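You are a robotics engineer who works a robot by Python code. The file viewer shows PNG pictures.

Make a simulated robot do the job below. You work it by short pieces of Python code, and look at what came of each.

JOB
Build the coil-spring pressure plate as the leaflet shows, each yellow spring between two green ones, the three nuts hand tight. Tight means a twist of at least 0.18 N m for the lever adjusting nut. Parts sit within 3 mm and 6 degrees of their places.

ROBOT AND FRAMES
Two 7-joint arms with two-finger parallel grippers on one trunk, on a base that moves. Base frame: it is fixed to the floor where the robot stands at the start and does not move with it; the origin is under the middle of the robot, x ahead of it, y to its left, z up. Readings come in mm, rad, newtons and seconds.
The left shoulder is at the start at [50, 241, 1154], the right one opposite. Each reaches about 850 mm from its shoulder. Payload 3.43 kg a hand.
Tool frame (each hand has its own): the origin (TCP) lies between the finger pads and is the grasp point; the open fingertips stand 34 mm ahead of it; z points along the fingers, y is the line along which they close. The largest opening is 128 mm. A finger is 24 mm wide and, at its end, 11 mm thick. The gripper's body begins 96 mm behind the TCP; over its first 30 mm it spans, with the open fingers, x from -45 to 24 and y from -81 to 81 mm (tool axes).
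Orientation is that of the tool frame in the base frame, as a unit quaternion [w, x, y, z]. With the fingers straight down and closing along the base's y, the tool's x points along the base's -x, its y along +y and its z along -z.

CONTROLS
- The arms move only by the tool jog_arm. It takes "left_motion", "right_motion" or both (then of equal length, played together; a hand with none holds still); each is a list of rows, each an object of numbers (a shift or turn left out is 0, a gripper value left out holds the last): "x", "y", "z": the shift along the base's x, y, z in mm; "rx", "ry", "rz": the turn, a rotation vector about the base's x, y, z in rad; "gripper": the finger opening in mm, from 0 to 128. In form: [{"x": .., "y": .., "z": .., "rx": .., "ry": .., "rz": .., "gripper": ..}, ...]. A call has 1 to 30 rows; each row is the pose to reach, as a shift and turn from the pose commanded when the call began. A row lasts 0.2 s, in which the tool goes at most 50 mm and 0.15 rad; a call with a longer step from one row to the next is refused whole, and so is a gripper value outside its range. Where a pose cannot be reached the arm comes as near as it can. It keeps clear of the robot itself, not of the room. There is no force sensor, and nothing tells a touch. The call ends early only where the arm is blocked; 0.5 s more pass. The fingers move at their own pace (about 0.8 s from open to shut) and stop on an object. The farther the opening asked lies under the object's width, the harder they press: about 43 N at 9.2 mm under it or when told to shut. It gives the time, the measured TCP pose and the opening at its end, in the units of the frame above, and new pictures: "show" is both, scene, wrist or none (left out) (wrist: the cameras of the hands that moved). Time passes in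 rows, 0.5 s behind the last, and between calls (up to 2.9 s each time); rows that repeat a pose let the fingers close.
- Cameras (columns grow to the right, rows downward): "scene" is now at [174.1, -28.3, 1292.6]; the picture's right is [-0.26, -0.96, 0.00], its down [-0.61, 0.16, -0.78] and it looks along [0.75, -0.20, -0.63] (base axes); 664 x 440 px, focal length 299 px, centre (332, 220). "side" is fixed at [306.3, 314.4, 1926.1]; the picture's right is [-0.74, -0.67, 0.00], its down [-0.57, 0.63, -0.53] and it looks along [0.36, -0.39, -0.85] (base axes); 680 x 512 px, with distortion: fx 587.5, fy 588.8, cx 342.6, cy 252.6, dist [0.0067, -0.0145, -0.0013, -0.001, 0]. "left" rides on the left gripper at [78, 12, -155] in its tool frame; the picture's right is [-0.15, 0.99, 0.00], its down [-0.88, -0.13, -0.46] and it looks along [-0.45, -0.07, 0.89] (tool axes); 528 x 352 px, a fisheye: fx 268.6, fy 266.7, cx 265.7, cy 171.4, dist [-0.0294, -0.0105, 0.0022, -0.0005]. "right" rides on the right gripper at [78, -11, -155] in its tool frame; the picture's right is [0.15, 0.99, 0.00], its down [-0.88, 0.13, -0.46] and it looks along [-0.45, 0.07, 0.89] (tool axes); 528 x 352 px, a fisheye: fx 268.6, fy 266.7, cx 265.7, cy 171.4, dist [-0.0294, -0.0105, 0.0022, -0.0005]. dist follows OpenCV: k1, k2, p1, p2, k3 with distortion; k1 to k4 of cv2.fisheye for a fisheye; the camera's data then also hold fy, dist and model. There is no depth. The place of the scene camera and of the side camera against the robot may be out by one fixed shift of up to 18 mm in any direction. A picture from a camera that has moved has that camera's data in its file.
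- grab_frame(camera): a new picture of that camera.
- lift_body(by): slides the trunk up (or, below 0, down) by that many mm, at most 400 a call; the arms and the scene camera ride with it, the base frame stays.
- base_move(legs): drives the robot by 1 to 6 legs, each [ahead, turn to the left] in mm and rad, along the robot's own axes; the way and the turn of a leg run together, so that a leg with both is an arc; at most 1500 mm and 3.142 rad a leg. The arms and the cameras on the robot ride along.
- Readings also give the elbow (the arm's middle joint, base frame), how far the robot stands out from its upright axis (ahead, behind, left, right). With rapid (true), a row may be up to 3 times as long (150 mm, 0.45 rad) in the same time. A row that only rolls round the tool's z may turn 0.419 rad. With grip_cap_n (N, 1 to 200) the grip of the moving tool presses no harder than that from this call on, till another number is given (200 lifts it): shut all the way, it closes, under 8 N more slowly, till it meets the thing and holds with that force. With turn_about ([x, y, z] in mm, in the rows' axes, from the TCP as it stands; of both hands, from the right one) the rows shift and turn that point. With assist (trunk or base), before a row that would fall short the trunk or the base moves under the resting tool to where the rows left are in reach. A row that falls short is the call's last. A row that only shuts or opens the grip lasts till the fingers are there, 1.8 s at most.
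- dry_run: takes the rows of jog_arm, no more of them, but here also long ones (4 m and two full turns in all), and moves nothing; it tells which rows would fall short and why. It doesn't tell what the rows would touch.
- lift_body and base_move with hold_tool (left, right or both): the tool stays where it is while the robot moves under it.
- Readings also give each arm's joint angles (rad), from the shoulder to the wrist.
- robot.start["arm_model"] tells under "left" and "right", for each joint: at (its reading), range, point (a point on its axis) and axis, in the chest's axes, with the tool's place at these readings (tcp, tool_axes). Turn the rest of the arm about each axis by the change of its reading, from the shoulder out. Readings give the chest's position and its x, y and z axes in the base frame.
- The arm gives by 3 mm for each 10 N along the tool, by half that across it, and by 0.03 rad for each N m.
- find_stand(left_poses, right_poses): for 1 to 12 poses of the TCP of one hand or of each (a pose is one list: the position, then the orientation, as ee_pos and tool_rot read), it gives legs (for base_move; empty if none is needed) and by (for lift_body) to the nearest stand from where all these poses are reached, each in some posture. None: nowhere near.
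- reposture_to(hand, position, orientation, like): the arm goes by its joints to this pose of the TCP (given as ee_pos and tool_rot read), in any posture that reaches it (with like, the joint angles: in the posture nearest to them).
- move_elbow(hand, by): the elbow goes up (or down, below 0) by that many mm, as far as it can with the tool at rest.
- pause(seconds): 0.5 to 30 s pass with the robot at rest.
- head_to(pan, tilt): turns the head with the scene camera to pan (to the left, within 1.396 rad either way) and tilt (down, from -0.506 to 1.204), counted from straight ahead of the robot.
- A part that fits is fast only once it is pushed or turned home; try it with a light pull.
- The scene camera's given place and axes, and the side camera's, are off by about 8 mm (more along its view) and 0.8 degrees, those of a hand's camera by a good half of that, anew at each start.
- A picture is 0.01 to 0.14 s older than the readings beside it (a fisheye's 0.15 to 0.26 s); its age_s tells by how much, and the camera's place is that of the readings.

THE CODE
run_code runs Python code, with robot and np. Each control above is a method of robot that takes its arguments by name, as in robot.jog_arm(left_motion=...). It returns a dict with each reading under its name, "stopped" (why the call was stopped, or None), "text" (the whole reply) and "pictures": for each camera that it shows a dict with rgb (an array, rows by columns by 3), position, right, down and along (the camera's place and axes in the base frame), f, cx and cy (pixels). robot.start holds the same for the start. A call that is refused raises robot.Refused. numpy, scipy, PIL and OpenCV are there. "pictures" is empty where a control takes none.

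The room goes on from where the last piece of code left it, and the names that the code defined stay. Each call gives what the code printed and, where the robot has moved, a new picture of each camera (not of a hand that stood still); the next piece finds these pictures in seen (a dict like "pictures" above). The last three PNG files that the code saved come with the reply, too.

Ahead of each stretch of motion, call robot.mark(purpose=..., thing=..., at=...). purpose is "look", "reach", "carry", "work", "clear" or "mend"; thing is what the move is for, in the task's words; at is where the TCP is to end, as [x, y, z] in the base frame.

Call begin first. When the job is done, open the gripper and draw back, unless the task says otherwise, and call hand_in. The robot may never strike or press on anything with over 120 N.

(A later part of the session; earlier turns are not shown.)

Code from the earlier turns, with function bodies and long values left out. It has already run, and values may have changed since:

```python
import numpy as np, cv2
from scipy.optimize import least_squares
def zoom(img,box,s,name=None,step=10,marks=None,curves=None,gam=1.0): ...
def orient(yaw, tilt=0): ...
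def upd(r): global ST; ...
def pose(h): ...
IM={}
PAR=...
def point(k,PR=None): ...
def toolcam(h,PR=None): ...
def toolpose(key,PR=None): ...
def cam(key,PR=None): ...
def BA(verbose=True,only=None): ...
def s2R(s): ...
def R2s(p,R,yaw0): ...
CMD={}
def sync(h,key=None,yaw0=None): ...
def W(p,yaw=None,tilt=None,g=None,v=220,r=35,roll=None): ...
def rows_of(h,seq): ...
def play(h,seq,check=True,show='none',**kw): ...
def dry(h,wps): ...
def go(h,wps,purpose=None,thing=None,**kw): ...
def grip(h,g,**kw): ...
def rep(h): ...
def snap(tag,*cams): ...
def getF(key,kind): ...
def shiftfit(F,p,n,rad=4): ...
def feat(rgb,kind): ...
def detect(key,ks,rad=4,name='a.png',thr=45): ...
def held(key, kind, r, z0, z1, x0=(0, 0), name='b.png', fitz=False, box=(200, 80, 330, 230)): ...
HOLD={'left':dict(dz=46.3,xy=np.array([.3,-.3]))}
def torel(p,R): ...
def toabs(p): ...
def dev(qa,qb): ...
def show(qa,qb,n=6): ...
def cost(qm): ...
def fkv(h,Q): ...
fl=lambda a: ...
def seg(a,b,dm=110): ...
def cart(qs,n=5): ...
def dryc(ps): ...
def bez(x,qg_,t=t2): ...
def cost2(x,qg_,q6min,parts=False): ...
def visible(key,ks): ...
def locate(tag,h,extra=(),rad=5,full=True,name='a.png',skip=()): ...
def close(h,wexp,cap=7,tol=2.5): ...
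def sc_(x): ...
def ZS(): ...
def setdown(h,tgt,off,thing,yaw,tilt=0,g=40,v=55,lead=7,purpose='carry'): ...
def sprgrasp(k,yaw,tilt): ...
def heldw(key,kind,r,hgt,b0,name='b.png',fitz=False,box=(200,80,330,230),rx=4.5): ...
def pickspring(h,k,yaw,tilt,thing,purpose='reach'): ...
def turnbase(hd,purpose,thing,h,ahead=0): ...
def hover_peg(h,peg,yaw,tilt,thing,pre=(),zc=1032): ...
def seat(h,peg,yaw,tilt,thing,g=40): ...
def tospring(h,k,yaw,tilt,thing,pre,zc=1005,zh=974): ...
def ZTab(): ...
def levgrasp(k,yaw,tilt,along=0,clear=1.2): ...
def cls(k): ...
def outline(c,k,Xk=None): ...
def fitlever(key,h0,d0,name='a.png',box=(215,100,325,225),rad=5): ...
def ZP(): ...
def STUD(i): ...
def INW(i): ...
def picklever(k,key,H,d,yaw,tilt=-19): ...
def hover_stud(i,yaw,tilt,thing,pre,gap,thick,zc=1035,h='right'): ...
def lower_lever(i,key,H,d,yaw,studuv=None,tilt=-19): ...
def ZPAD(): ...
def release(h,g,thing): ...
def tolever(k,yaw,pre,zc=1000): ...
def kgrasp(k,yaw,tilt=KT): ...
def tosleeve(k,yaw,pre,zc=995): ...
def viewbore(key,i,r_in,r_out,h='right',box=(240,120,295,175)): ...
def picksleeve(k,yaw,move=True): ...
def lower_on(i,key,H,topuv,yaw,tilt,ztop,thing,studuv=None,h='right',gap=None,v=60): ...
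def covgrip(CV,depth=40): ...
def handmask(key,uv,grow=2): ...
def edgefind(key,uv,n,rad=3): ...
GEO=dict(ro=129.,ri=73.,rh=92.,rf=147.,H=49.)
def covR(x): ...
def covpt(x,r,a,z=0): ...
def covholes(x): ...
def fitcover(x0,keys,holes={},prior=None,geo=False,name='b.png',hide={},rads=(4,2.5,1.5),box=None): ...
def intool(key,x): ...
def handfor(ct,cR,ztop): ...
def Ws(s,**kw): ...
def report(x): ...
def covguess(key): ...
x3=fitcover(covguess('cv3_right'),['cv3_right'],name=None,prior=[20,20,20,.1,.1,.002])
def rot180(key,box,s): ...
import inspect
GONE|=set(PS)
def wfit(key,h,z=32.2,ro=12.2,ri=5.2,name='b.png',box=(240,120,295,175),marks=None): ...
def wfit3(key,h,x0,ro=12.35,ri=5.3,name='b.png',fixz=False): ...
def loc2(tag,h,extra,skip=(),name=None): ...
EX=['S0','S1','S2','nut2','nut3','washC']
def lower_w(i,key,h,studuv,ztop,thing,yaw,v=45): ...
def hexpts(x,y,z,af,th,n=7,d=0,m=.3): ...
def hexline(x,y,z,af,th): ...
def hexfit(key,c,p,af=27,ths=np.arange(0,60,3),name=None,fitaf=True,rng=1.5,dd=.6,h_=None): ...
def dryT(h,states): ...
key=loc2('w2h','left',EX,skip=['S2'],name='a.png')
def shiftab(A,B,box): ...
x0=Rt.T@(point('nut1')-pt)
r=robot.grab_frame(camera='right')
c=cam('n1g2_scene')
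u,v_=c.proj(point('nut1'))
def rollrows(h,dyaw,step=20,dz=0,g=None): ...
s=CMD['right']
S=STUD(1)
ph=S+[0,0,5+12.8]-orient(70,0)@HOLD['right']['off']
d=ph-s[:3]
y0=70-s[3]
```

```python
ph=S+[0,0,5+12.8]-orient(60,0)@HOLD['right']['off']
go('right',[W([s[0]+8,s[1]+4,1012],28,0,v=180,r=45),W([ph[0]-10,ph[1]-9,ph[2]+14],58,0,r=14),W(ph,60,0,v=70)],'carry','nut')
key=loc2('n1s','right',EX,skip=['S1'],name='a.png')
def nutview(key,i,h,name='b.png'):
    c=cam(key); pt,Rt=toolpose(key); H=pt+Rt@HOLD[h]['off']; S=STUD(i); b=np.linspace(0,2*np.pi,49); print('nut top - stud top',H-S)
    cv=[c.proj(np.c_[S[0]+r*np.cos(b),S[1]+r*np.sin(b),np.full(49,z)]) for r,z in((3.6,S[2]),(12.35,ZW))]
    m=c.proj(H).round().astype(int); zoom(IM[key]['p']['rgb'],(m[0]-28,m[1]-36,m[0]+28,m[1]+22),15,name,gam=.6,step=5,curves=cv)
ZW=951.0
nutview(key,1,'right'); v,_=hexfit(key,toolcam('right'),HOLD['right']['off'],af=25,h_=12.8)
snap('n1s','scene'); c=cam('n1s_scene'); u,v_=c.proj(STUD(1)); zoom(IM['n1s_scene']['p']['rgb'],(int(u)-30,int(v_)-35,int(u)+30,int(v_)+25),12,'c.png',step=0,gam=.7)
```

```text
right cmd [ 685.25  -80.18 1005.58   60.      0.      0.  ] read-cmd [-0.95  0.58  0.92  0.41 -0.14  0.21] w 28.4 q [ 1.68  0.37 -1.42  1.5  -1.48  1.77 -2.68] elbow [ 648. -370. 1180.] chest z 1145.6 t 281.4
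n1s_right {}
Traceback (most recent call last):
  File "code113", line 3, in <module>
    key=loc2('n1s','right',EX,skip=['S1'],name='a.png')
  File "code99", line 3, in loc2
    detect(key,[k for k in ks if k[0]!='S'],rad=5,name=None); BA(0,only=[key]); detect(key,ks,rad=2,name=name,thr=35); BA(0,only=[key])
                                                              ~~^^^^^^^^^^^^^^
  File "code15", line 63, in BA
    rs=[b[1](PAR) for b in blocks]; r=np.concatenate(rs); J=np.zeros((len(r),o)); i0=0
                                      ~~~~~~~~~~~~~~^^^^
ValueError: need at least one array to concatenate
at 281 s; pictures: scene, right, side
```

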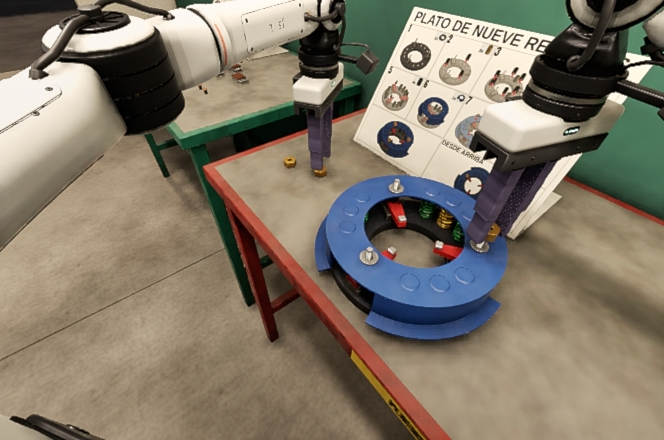

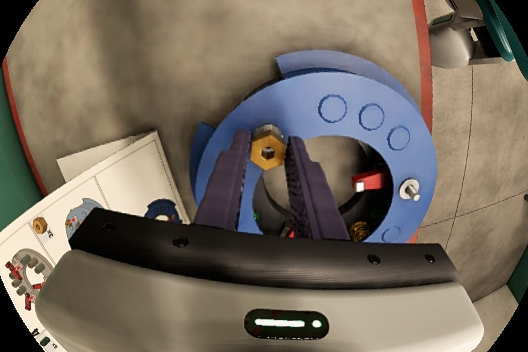

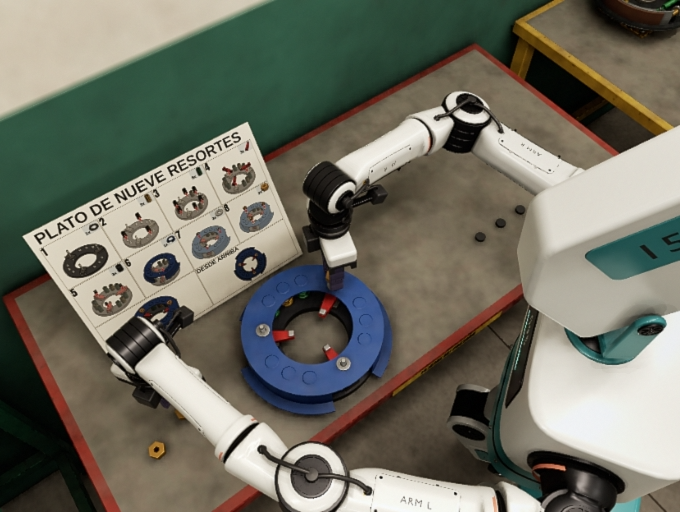

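```python
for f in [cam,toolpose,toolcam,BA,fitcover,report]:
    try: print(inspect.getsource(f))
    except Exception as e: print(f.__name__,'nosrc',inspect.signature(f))
c=cam('w1h_right'); print(type(c),vars(c).keys()); print(x3)
def nutview(key,i,h,name='b.png'):
    c=cam(key); pt,Rt=toolpose(key); H=pt+Rt@HOLD[h]['off']; S=STUD(i); b=np.linspace(0,2*np.pi,49); print('nut top - stud top',H-S)
    cv=[c.proj(np.c_[S[0]+r*np.cos(b),S[1]+r*np.sin(b),np.full(49,z)]) for r,z in((3.6,S[2]),(12.35,ZW))]
    m=c.proj(H).round().astype(int); zoom(IM[key]['p']['rgb'],(m[0]-28,m[1]-36,m[0]+28,m[1]+22),15,name,gam=.6,step=5,curves=cv)
ZW=951.0; key='n1s_right'
nutview(key,1,'right')
snap('n1s','scene'); c=cam('n1s_scene'); u,v_=c.proj(STUD(1)); zoom(IM['n1s_scene']['p']['rgb'],(int(u)-30,int(v_)-35,int(u)+30,int(v_)+25),12,'c.png',step=0,gam=.7)
```

```text
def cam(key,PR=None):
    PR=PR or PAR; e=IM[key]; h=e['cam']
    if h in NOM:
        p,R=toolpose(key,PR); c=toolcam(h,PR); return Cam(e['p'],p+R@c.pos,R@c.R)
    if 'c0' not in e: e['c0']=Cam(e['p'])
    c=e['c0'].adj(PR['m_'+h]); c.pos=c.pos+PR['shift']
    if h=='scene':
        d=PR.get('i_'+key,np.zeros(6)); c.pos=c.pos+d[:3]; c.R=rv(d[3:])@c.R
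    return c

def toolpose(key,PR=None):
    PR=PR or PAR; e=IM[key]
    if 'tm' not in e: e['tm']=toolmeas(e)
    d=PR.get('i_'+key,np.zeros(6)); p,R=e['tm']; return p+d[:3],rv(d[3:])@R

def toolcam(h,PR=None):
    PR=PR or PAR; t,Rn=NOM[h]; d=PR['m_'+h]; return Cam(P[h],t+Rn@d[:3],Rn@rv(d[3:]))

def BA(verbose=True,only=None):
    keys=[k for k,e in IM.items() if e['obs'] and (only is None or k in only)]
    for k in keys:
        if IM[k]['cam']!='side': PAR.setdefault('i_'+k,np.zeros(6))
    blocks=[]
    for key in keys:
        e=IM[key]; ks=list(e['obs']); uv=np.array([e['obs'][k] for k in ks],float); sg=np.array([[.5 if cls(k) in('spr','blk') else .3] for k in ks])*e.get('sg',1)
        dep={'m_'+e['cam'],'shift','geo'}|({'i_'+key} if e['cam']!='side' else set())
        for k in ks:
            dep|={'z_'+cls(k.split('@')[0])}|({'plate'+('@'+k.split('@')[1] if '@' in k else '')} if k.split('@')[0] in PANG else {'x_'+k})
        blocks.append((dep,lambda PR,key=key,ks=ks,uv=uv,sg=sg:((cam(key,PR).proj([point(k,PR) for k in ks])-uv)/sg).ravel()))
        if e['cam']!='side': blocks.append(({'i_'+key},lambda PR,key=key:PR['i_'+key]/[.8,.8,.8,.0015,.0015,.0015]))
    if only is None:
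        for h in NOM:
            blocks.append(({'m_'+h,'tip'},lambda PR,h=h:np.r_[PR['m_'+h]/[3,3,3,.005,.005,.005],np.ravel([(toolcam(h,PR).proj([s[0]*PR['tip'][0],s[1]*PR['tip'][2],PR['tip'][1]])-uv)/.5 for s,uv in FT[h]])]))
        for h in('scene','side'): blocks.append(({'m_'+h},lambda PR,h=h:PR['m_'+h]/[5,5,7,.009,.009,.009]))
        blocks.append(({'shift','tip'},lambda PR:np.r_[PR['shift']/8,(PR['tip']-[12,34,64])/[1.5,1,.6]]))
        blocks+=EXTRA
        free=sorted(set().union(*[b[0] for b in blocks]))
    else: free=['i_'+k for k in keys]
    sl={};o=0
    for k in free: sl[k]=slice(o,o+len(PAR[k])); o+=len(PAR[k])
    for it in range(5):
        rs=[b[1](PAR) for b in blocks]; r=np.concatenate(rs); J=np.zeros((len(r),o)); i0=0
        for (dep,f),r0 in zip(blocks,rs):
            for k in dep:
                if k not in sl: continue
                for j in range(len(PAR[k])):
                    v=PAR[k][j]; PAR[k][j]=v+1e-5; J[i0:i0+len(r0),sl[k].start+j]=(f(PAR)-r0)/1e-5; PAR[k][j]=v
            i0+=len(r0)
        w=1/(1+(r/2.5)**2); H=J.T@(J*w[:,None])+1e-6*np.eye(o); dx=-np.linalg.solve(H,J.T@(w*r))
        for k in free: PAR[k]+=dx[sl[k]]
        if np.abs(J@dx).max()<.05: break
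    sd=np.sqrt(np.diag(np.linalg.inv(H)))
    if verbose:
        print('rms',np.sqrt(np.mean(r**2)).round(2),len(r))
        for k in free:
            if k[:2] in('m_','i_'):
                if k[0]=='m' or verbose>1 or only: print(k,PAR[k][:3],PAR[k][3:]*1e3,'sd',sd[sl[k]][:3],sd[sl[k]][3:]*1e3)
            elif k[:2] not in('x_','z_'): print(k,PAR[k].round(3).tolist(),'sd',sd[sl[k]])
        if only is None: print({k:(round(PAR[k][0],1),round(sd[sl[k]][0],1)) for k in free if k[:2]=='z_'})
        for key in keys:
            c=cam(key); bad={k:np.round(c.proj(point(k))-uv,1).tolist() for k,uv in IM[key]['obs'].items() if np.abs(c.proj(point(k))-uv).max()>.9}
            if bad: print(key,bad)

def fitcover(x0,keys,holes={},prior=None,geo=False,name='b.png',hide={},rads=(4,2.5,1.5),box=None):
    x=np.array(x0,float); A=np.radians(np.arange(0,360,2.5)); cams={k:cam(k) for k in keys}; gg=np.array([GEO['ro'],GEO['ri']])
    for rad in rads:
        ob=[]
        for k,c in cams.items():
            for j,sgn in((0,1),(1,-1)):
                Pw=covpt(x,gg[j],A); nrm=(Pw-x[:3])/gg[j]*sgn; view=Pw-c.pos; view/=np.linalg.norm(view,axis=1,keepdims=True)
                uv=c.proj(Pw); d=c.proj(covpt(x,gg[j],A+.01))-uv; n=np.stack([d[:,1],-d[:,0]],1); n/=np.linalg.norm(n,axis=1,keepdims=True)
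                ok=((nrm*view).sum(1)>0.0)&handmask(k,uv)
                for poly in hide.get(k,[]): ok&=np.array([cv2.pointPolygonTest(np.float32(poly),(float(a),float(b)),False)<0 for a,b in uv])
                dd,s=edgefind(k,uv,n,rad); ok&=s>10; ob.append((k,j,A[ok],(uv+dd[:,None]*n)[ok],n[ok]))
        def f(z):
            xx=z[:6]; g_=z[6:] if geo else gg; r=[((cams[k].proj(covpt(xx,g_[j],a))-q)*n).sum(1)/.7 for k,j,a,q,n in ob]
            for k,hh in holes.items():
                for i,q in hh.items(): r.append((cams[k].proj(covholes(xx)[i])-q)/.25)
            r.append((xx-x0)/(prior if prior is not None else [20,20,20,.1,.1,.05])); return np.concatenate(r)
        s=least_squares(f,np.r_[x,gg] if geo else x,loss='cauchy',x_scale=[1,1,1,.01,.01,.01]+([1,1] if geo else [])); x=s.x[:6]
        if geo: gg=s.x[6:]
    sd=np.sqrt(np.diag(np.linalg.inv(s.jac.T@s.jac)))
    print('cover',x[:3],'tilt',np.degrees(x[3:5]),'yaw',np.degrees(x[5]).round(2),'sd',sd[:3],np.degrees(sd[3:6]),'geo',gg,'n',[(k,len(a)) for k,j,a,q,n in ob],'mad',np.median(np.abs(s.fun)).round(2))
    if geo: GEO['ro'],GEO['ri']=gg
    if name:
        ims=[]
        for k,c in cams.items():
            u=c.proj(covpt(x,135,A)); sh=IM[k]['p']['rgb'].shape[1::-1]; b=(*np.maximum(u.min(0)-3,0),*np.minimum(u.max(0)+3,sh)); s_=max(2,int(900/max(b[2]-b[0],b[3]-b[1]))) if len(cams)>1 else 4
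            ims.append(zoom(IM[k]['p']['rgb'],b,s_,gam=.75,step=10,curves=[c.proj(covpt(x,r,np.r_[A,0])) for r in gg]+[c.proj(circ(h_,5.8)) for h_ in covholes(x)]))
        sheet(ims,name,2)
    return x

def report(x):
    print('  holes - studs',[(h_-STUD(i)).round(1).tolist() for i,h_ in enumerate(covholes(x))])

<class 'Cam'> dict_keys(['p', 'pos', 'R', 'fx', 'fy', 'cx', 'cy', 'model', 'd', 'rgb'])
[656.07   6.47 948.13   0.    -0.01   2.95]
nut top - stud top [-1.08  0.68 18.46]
at 281 s; pictures: b.png, c.png
```

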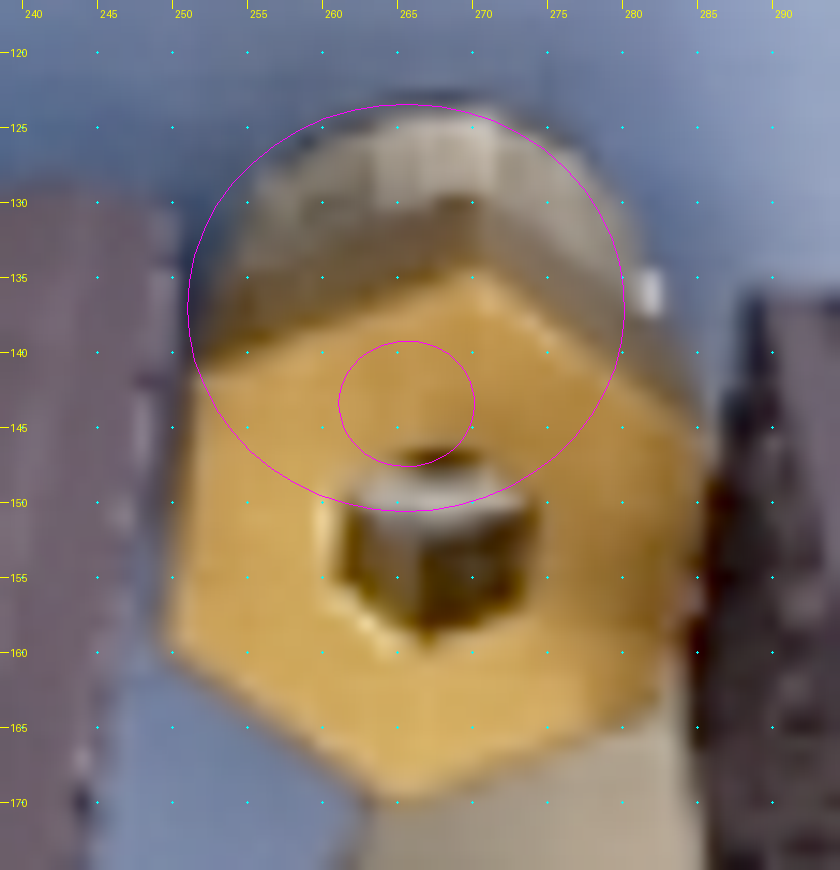

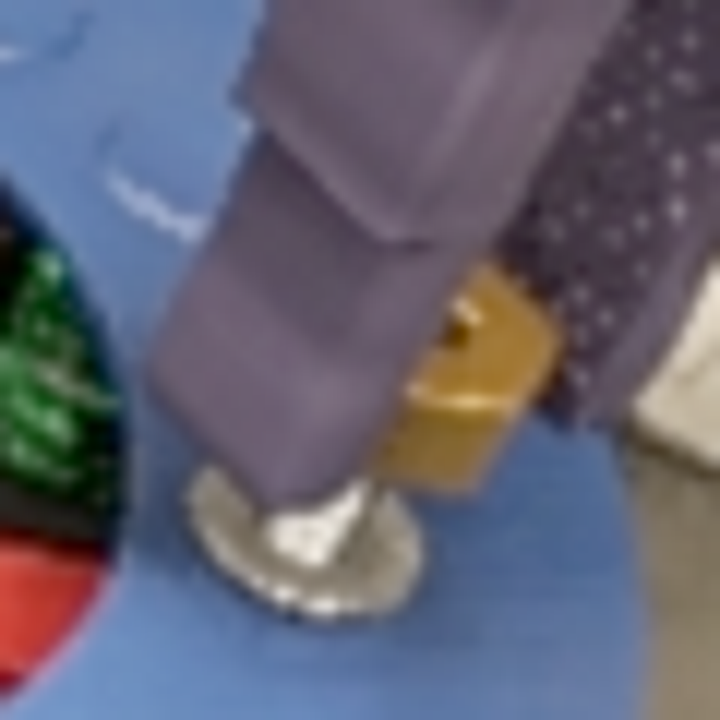

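```python
print(GEO)
ks=['w1h_right','w0h_right','lo0_101_right','w2h_left','lo2_109_left','wch_left']
for k_ in ks: fitcover(x3,[k_],name=None,prior=[20,20,20,.003,.003,.05])
xc=fitcover(x3,ks,name=None,geo=False,prior=[20,20,20,.02,.02,.05]); fitcover(x3,['n1_side'],name=None,prior=[20,20,20,.003,.003,.05])
```

```text
{'ro': 129.57954654947181, 'ri': 73.51779719012286, 'rh': 92.0, 'rf': 147.0, 'H': 49.0}
cover [656.22   6.9  947.7 ] tilt [ 0.18 -0.35] yaw 168.88 sd [0.28 0.31 0.25] [0.17 0.17 2.86] geo [129.58  73.52] n [('w1h_right', 69), ('w1h_right', 0)] mad 0.17
cover [655.2    7.68 947.26] tilt [ 0.2  -0.33] yaw 168.87 sd [0.19 0.12 0.44] [0.16 0.14 2.86] geo [129.58  73.52] n [('w0h_right', 43), ('w0h_right', 37)] mad 0.13
cover [655.6    8.06 946.67] tilt [ 0.17 -0.31] yaw 168.87 sd [0.2  0.12 0.45] [0.17 0.14 2.86] geo [129.58  73.52] n [('lo0_101_right', 41), ('lo0_101_right', 35)] mad 0.17
cover [655.43   7.93 947.73] tilt [ 0.18 -0.33] yaw 168.88 sd [0.34 0.24 0.28] [0.17 0.17 2.86] geo [129.58  73.52] n [('w2h_left', 67), ('w2h_left', 0)] mad 0.12
cover [655.09   8.02 947.58] tilt [ 0.18 -0.38] yaw 168.88 sd [0.39 0.26 0.28] [0.17 0.18 2.86] geo [129.58  73.52] n [('lo2_109_left', 70), ('lo2_109_left', 0)] mad 0.18
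cover [657.1    8.25 946.47] tilt [ 0.15 -0.34] yaw 168.89 sd [0.38 0.58 0.63] [0.16 0.15 2.86] geo [129.58  73.52] n [('wch_left', 26), ('wch_left', 29)] mad 0.11
cover [655.55   8.08 947.31] tilt [-0.08 -0.39] yaw 169.69 sd [0.11 0.09 0.13] [0.08 0.09 3.22] geo [129.58  73.52] n [('w1h_right', 62), ('w1h_right', 0), ('w0h_right', 44), ('w0h_right', 37), ('lo0_101_right', 40), ('lo0_101_right', 36), ('w2h_left', 69), ('w2h_left', 0), ('lo2_109_left', 68), ('lo2_109_left', 0), ('wch_left', 20), ('wch_left', 16)] mad 0.37
cover [654.61   8.61 949.85] tilt [ 0.17 -0.3 ] yaw 168.89 sd [0.47 0.41 1.23] [0.15 0.17 2.86] geo [129.58  73.52] n [('n1_side', 85), ('n1_side', 65)] mad 0.11
at 281 s; pictures: none, as the robot has not moved
```

```python
XC=np.array([655.5,7.8,947.3,0.0,-0.003,2.95]); ZW=949.4
def loccov(key,i,name=None,dosync=True,verbose=True):
    h=IM[key]['cam']; PAR['i_'+key]=np.zeros(6); A=np.radians(np.arange(0,360,2.5)); gg=[GEO['ro'],GEO['ri']]; pts={}
    for it,rad in enumerate((4,2.5,1.5)):
        c=cam(key); ob=[]
        for j,sgn in((0,1),(1,-1)):
            Pw=covpt(XC,gg[j],A); nrm=(Pw-XC[:3])/gg[j]*sgn; view=Pw-c.pos; view/=np.linalg.norm(view,axis=1,keepdims=True)
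            uv=c.proj(Pw); d=c.proj(covpt(XC,gg[j],A+.01))-uv; n=np.stack([d[:,1],-d[:,0]],1); n/=np.linalg.norm(n,axis=1,keepdims=True)
            ok=((nrm*view).sum(1)>0.0)&handmask(key,uv)&(np.linalg.norm(uv-c.proj(STUD(i)),axis=1)>24)
            dd,s=edgefind(key,uv,n,rad); ok&=s>10
            if ok.any(): ob.append((Pw[ok],(uv+dd[:,None]*n)[ok],n[ok]))
        if it>=1:
            import io,contextlib
            with contextlib.redirect_stdout(io.StringIO()): detect(key,[k for k in visible(key,['S0','S1','S2','nut2','nut3','disk1','disk2']) if k!='S%d'%i and k not in NUTTED],rad=2.5,name=None,thr=35)
            pts=dict(IM[key]['obs']); IM[key]['obs']={}
        def f(z):
            PAR['i_'+key]=z; c=cam(key); r=[((c.proj(Pw)-q)*n).sum(1)/.7 for Pw,q,n in ob]
            for k,q in pts.items(): r.append((c.proj(point(k))-q)/.4)
            r.append(z/[1.5,1.5,1.5,.004,.004,.004]); return np.concatenate(r)
        s=least_squares(f,PAR['i_'+key].copy(),loss='cauchy',x_scale=[1,1,1,.01,.01,.01]); PAR['i_'+key]=s.x
    sd=np.sqrt(np.diag(np.linalg.inv(s.jac.T@s.jac))); pt,Rt=toolpose(key); st=R2s(pt,Rt,CMD[h][3])
    if verbose: print(key,'hand',st,'seen-cmd',st-CMD[h],'sd',sd[:3],'n',[len(o[0]) for o in ob],list(pts),'mad',np.median(np.abs(s.fun)).round(2))
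    if dosync: sync(h,key)
    if name:
        c=cam(key); zoom(IM[key]['p']['rgb'],(60,0,480,260),2,name,step=0,curves=[c.proj(covpt(XC,r,np.r_[A,0])) for r in gg])
    return st
NUTTED=set()
loccov('n1s_right',1,name='a.png',dosync=False); nutview('n1s_right',1,'right'); v,_=hexfit('n1s_right',toolcam('right'),HOLD['right']['off'],af=25,h_=12.8)
```

```text
n1s_right hand [ 684.68  -79.97 1005.59   60.47   -0.18    0.14] seen-cmd [-0.57  0.21  0.01  0.47 -0.18  0.14] sd [0.44 0.29 0.65] n [42, 33] ['S0'] mad 0.17
nut top - stud top [-0.65  0.17 17.81]
n1s_right hex [ 0.28  0.49 28.28 25.08] 64
at 281 s; pictures: a.png, b.png
```

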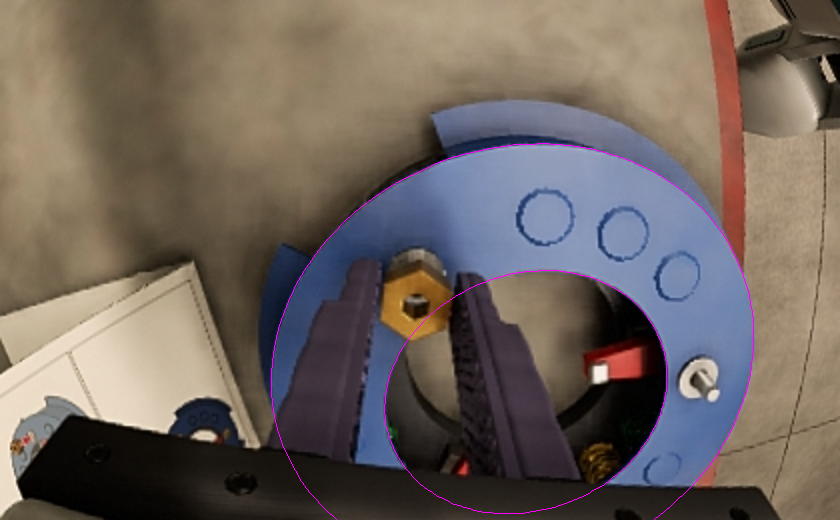

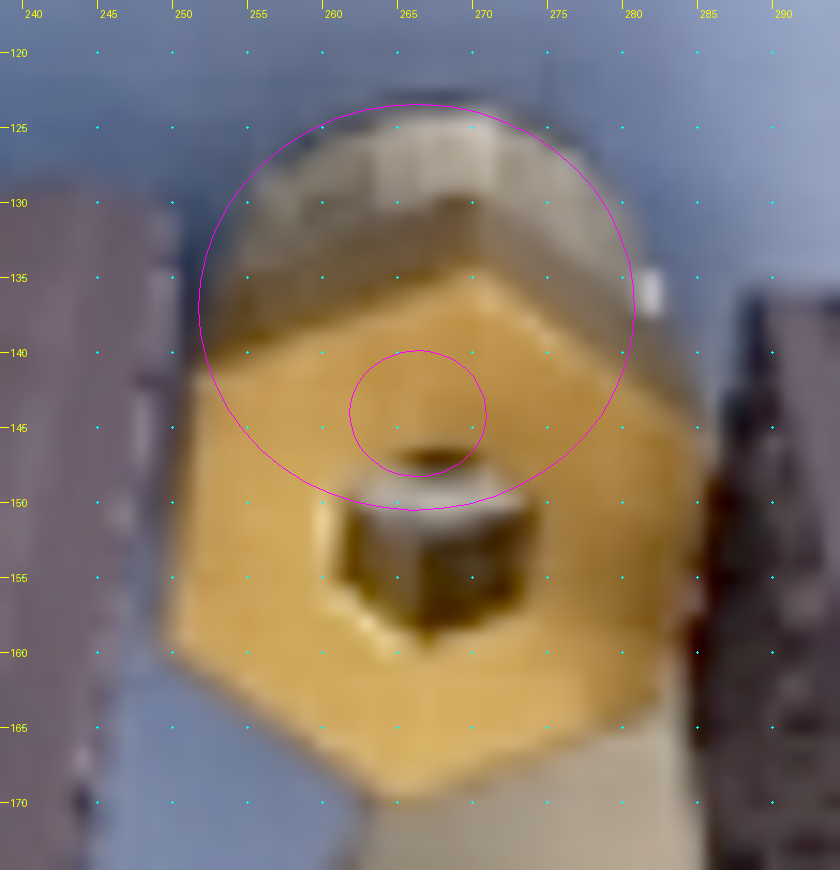

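```python
s=CMD['right'].copy()
go('right',[W([s[0],s[1],s[2]-8],v=15)],'carry','nut')
def nutstate(tag,i,h,view=True,hz=None):
    snap(tag,h); key=tag+'_'+h; st=loccov(key,i,dosync=False)
    v,im=hexfit(key,toolcam(h),HOLD[h]['off'],af=25,h_=12.8,rng=2.25,fitaf=False)
    if view: nutview(key,i,h)
    return key,st,v
key,st,v=nutstate('n1d',1,'right')
snap('n1d','scene'); c=cam('n1d_scene'); u,v_=c.proj(STUD(1)); zoom(IM['n1d_scene']['p']['rgb'],(int(u)-30,int(v_)-35,int(u)+30,int(v_)+25),12,'c.png',step=0,gam=.7)
```

```text
right cmd [685.25 -80.18 997.58  60.     0.     0.  ] read-cmd [ 0.35 -0.02  1.02  0.36 -0.14  0.21] w 28.4 q [ 1.67  0.37 -1.42  1.51 -1.49  1.76 -2.68] elbow [ 652. -372. 1179.] chest z 1145.6 t 282.5
n1d_right hand [684.73 -79.36 997.28  60.31  -0.08   0.12] seen-cmd [-0.52  0.82 -0.3   0.31 -0.08  0.12] sd [0.4  0.26 0.66] n [40, 33] ['S0'] mad 0.16
n1d_right hex [ 0.33  0.51 28.2  25.  ] 69
nut top - stud top [-0.58  0.81  9.5 ]
at 282 s; pictures: scene, right, side, b.png, c.png
```

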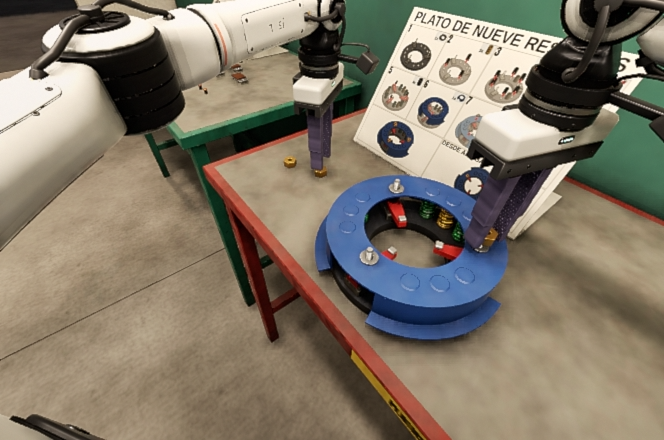

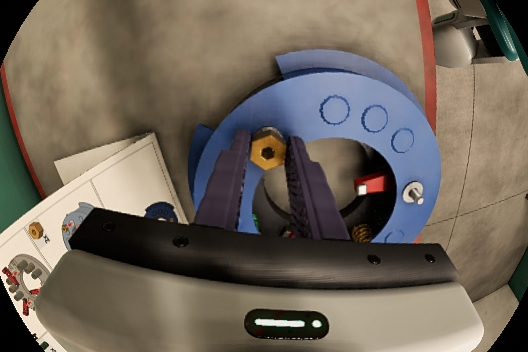

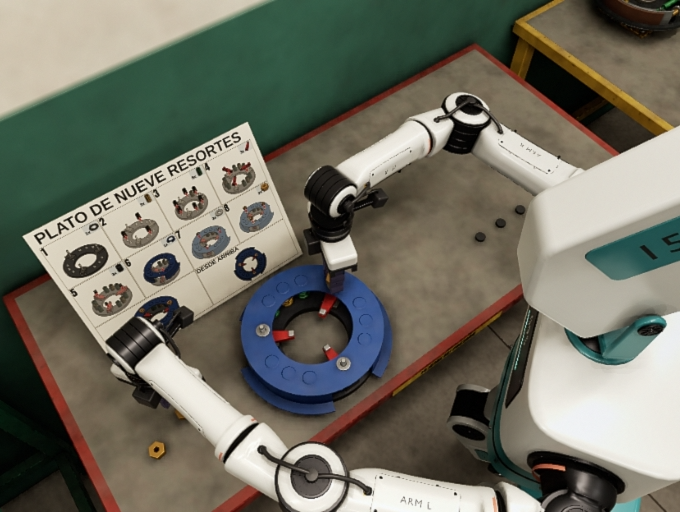

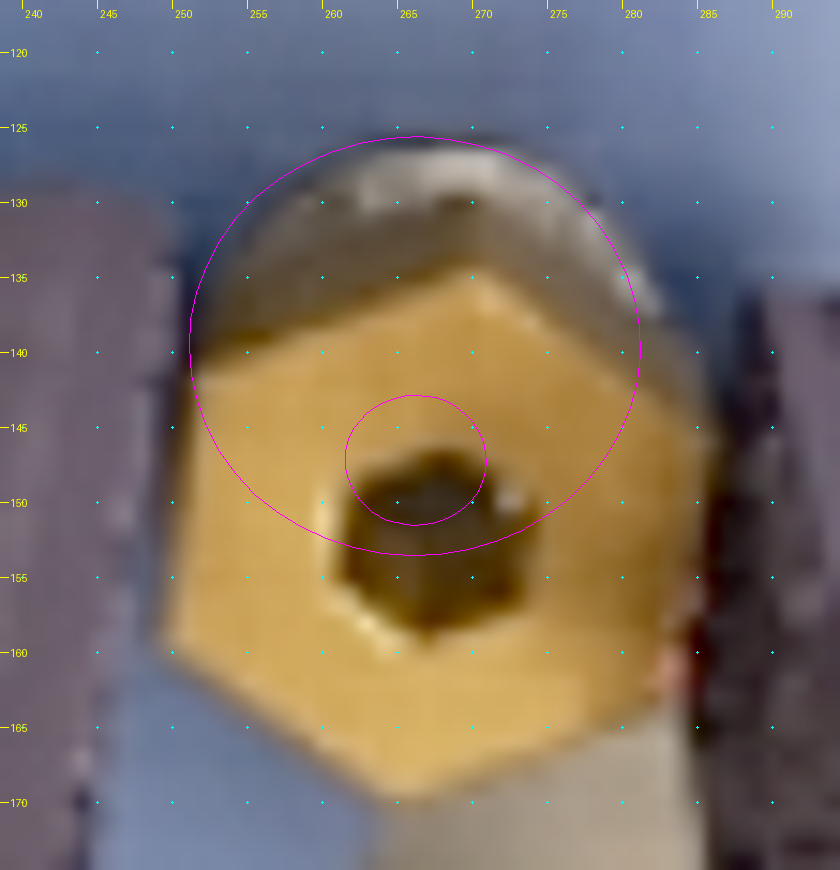

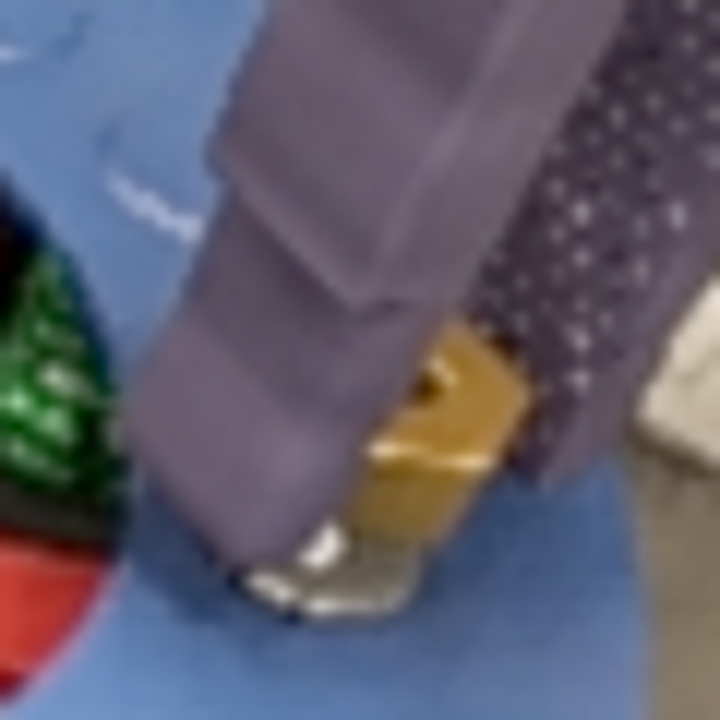

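```python
s=CMD['right'].copy()
go('right',[W([s[0],s[1],s[2]-5],v=15)],'carry','nut')
key,st,v=nutstate('n1e',1,'right')
snap('n1e','scene'); zoom(IM['n1e_scene']['p']['rgb'],(int(u)-30,int(v_)-35,int(u)+30,int(v_)+25),12,'c.png',step=0,gam=.7)
```

```text
right cmd [685.25 -80.18 992.58  60.     0.     0.  ] read-cmd [ 0.05 -0.62 -0.38  0.36 -0.14  0.21] w 28.4 q [ 1.66  0.38 -1.43  1.52 -1.5   1.75 -2.68] elbow [ 651. -375. 1175.] chest z 1145.5 t 283.5
n1e_right hand [684.55 -79.35 991.34  60.37  -0.12  -0.01] seen-cmd [-0.7   0.82 -1.25  0.37 -0.12 -0.01] sd [0.45 0.32 0.93] n [40, 34] ['S0'] mad 0.19
n1e_right hex [ 0.4   0.36 28.57 25.  ] 78
nut top - stud top [-0.72  0.78  3.55]
at 284 s; pictures: scene, right, side, b.png, c.png
```

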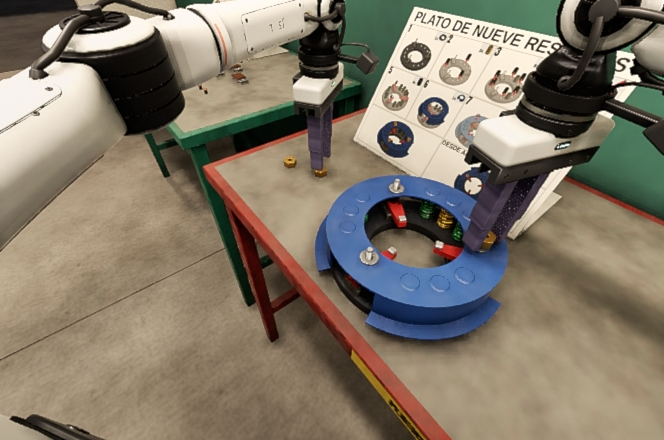

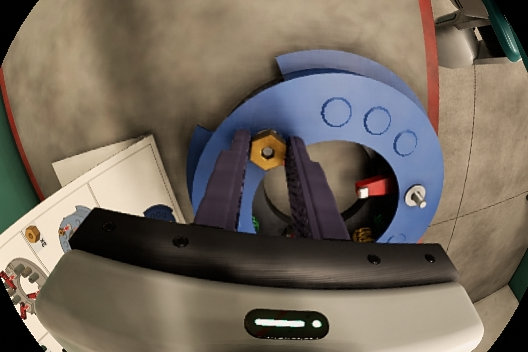

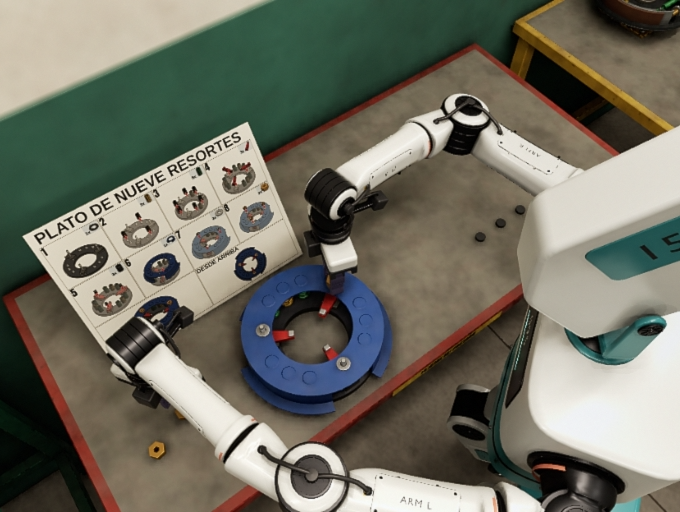

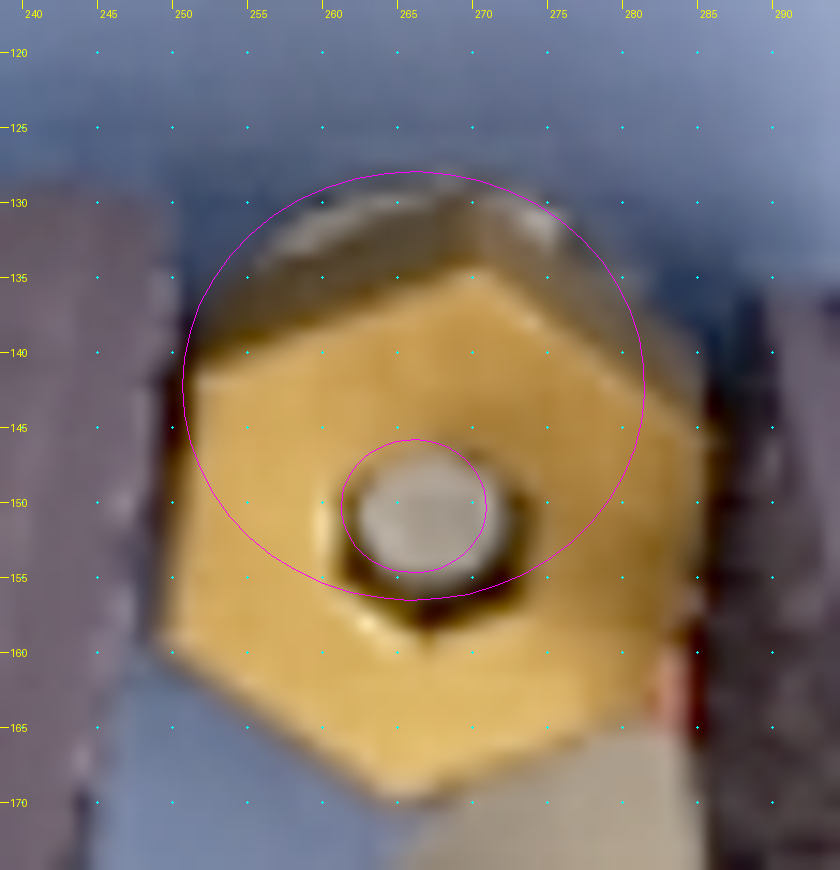

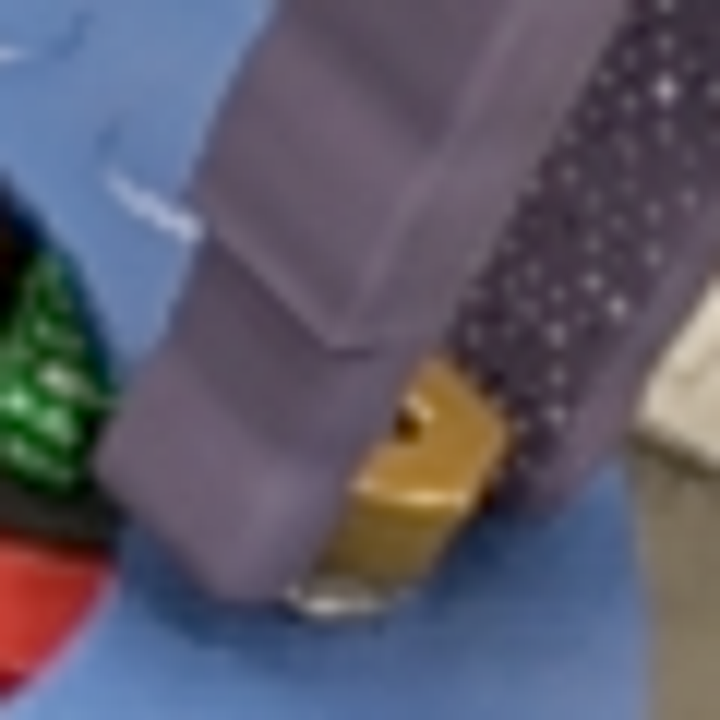

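```python
s=CMD['right'].copy()
go('right',[W([s[0],s[1],s[2]-5],v=15)],'carry','nut')
key,st,v=nutstate('n1f',1,'right')
snap('n1f','scene'); zoom(IM['n1f_scene']['p']['rgb'],(int(u)-30,int(v_)-35,int(u)+30,int(v_)+25),12,'c.png',step=0,gam=.7)
```

```text
right cmd [685.25 -80.18 987.58  60.     0.     0.  ] read-cmd [-0.05 -0.72  4.62  0.36  0.06  0.1 ] w 28.4 q [ 1.66  0.38 -1.43  1.52 -1.5   1.75 -2.68] elbow [ 651. -375. 1175.] chest z 1146.9 t 284.1
n1f_right hand [684.47 -79.43 991.42  60.37   0.03  -0.05] seen-cmd [-0.79  0.74  3.84  0.37  0.03 -0.05] sd [0.39 0.28 0.7 ] n [38, 34] ['S0'] mad 0.15
n1f_right hex [ 0.41  0.39 28.66 25.  ] 76
nut top - stud top [-0.76  0.74  3.64]
at 284 s; pictures: scene, side, b.png, c.png
```

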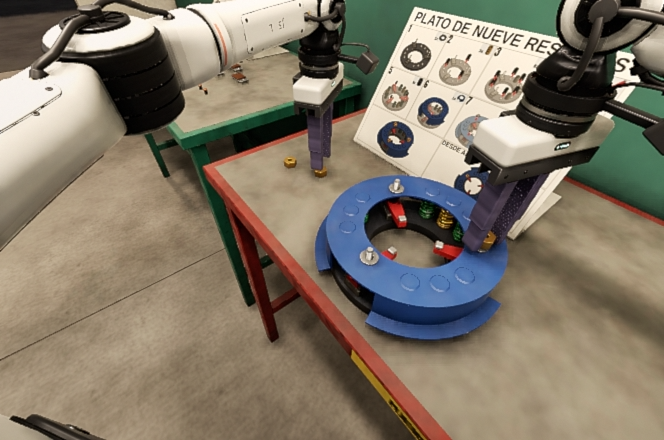

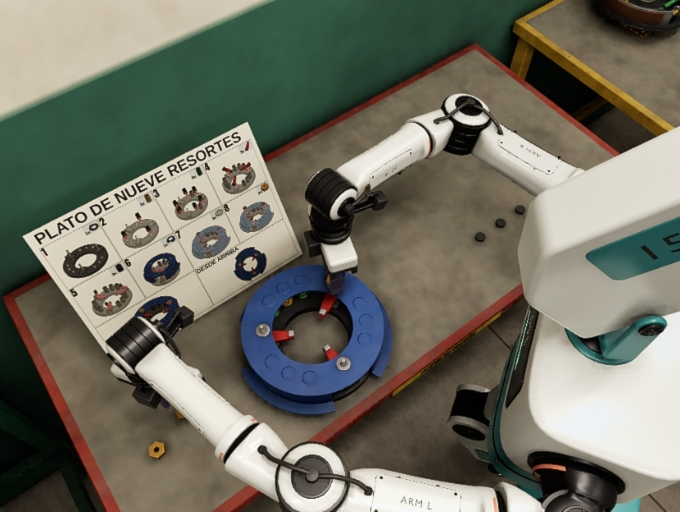

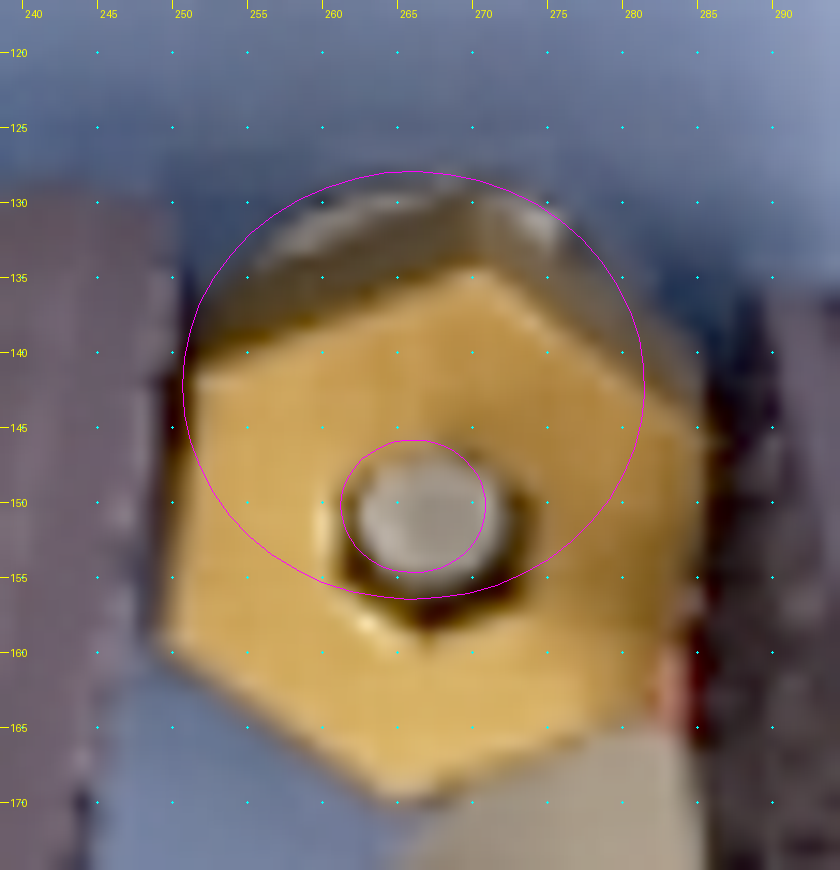

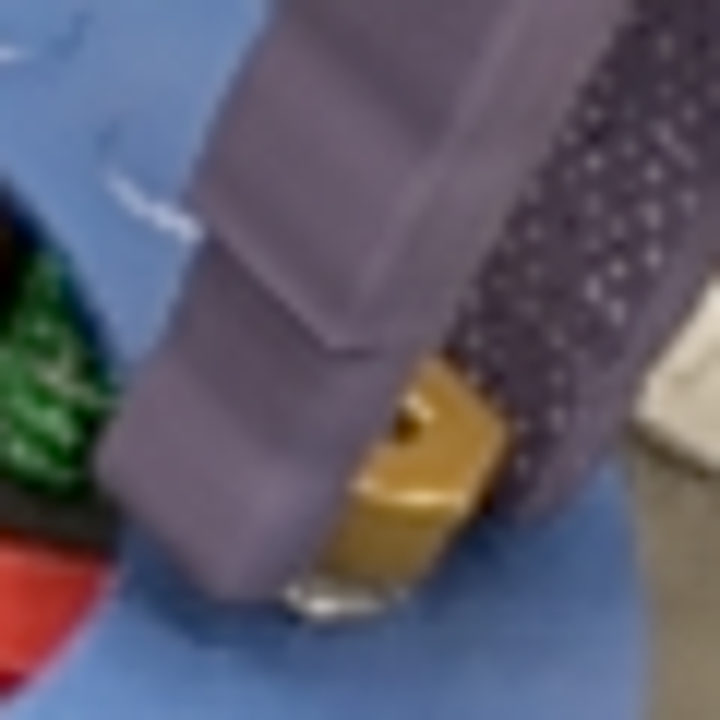

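```python
def turn(h,dyaw,purpose,thing,step=21,g=None,dz=0,ease=True,**kw):
    n=max(1,int(np.ceil(abs(dyaw)/step+(1 if ease and abs(dyaw)>2*step else 0))))
    wgt=np.ones(n)
    if ease and n>3: wgt[0]=wgt[-1]=.5
    fr=np.cumsum(wgt)/wgt.sum()
    rows=[dict(rz=float(np.radians(dyaw)*f),**({'z':float(dz*f)} if dz else {}),**({'gripper':float(g)} if g is not None else {})) for f in fr]
    t=robot.dry_run(**{h+'_motion':rows})['text']
    if 'every row' not in t: raise RuntimeError(t)
    robot.mark(purpose=purpose,thing=thing,at=fl(CMD[h][:3]+[0,0,dz]))
    r=upd(robot.jog_arm(**{h+'_motion':rows},**kw)); CMD[h][3]+=dyaw; CMD[h][2]+=dz; rep(h)
    if r['stopped']: print(r['text']); raise RuntimeError('stopped')
    return r
turn('right',-180,'work','nut')
key,st,v=nutstate('n1t1',1,'right')
```

```text
right cmd [ 685.25  -80.18  987.58 -120.      0.      0.  ] read-cmd [-0.35  0.18  2.12  0.41  0.06  0.1 ] w 28.4 q [ 1.71  0.38 -1.51  1.52 -1.45  1.69  0.46] elbow [ 647. -376. 1191.] chest z 1147.8 t 286.5
n1t1_right hand [ 678.26  -82.01  990.37 -119.55   -0.05    0.16] seen-cmd [-7.   -1.83  2.79  0.45 -0.05  0.16] sd [0.62 0.56 0.54] n [70] [] mad 0.21
n1t1_right hex [ 0.26  0.25 29.15 25.  ] 110
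nut top - stud top [-6.37 -1.47  2.59]
at 286 s; pictures: scene, right, side, b.png
```

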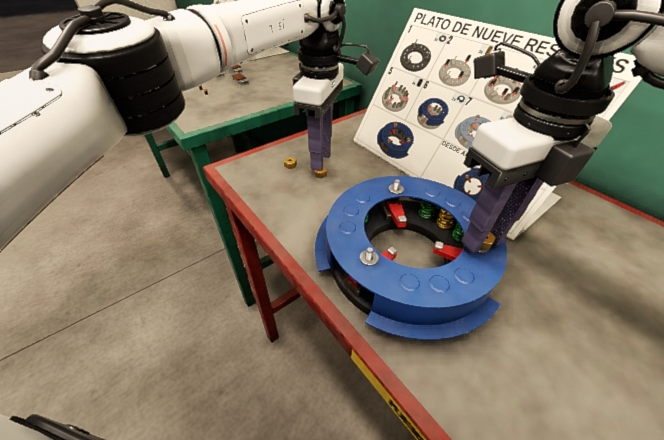

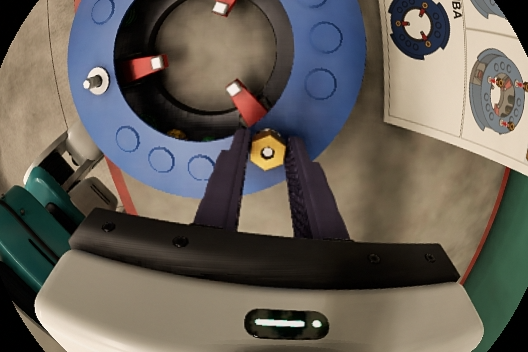

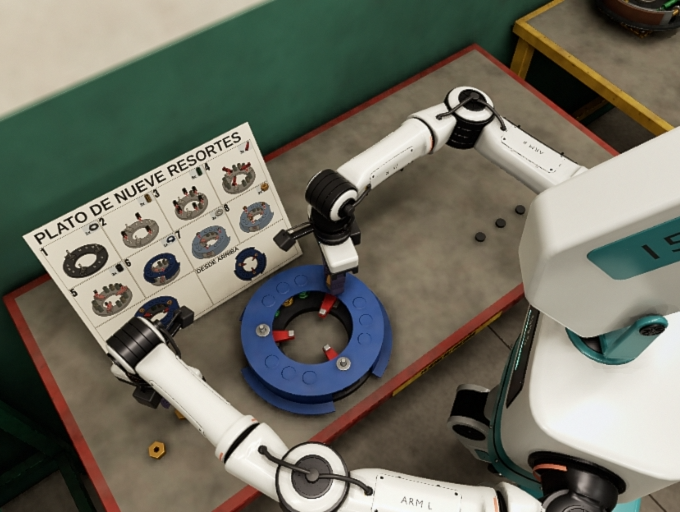

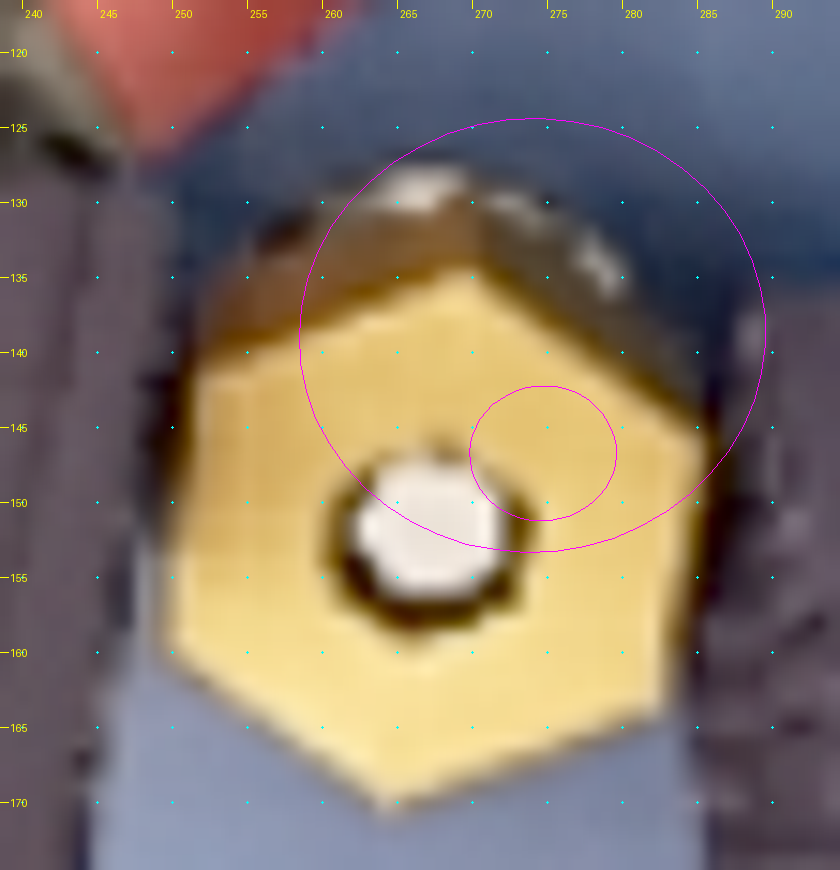

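```python
snap('n1t1','side','scene')
A=IM['n1_side']['p']['rgb']; B=IM['n1t1_side']['p']['rgb']
def platecheck(B):
    print('plate px shift',[(nm,np.round(shiftab(A,B,box)[0],2).tolist()) for nm,box in (('lever0',(318,340,338,362)),('lever2',(274,326,298,345)),('dimples',(262,352,322,390)),('S0',(333,353,354,374)),('S2',(252,319,274,341)))])
platecheck(B)
loccov('n1t1_right',1,name='a.png',dosync=False)
PAR['i_n1t1_right'][:]=0; c=cam('n1t1_right'); Aa=np.radians(np.arange(0,361,2.5)); zoom(IM['n1t1_right']['p']['rgb'],(60,0,480,260),2,'b.png',step=0,curves=[c.proj(covpt(XC,r,Aa)) for r in (GEO['ro'],GEO['ri'])],marks=[c.proj(STUD(i)) for i in range(3)])
print(toolpose('n1t1_right'),pose('right'))
```

```text
plate px shift [('lever0', [0.06, 0.08]), ('lever2', [-0.02, 0.05]), ('dimples', [0.05, 0.02]), ('S0', [0.06, 0.04]), ('S2', [0.02, 0.0])]
n1t1_right hand [ 678.26  -82.01  990.37 -119.55   -0.05    0.16] seen-cmd [-7.   -1.83  2.79  0.45 -0.05  0.16] sd [0.62 0.56 0.54] n [70] [] mad 0.21
(array([684.39, -80.44, 990.82]), array([[ 0.49,  0.87,  0.  ],
       [ 0.87, -0.49, -0.  ],
       [-0.  ,  0.  , -1.  ]])) (array([684.9, -80. , 989.7]), array([[ 0.49,  0.87,  0.  ],
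       [ 0.87, -0.49, -0.  ],
       [-0.  ,  0.  , -1.  ]]))
at 286 s; pictures: a.png, b.png
```

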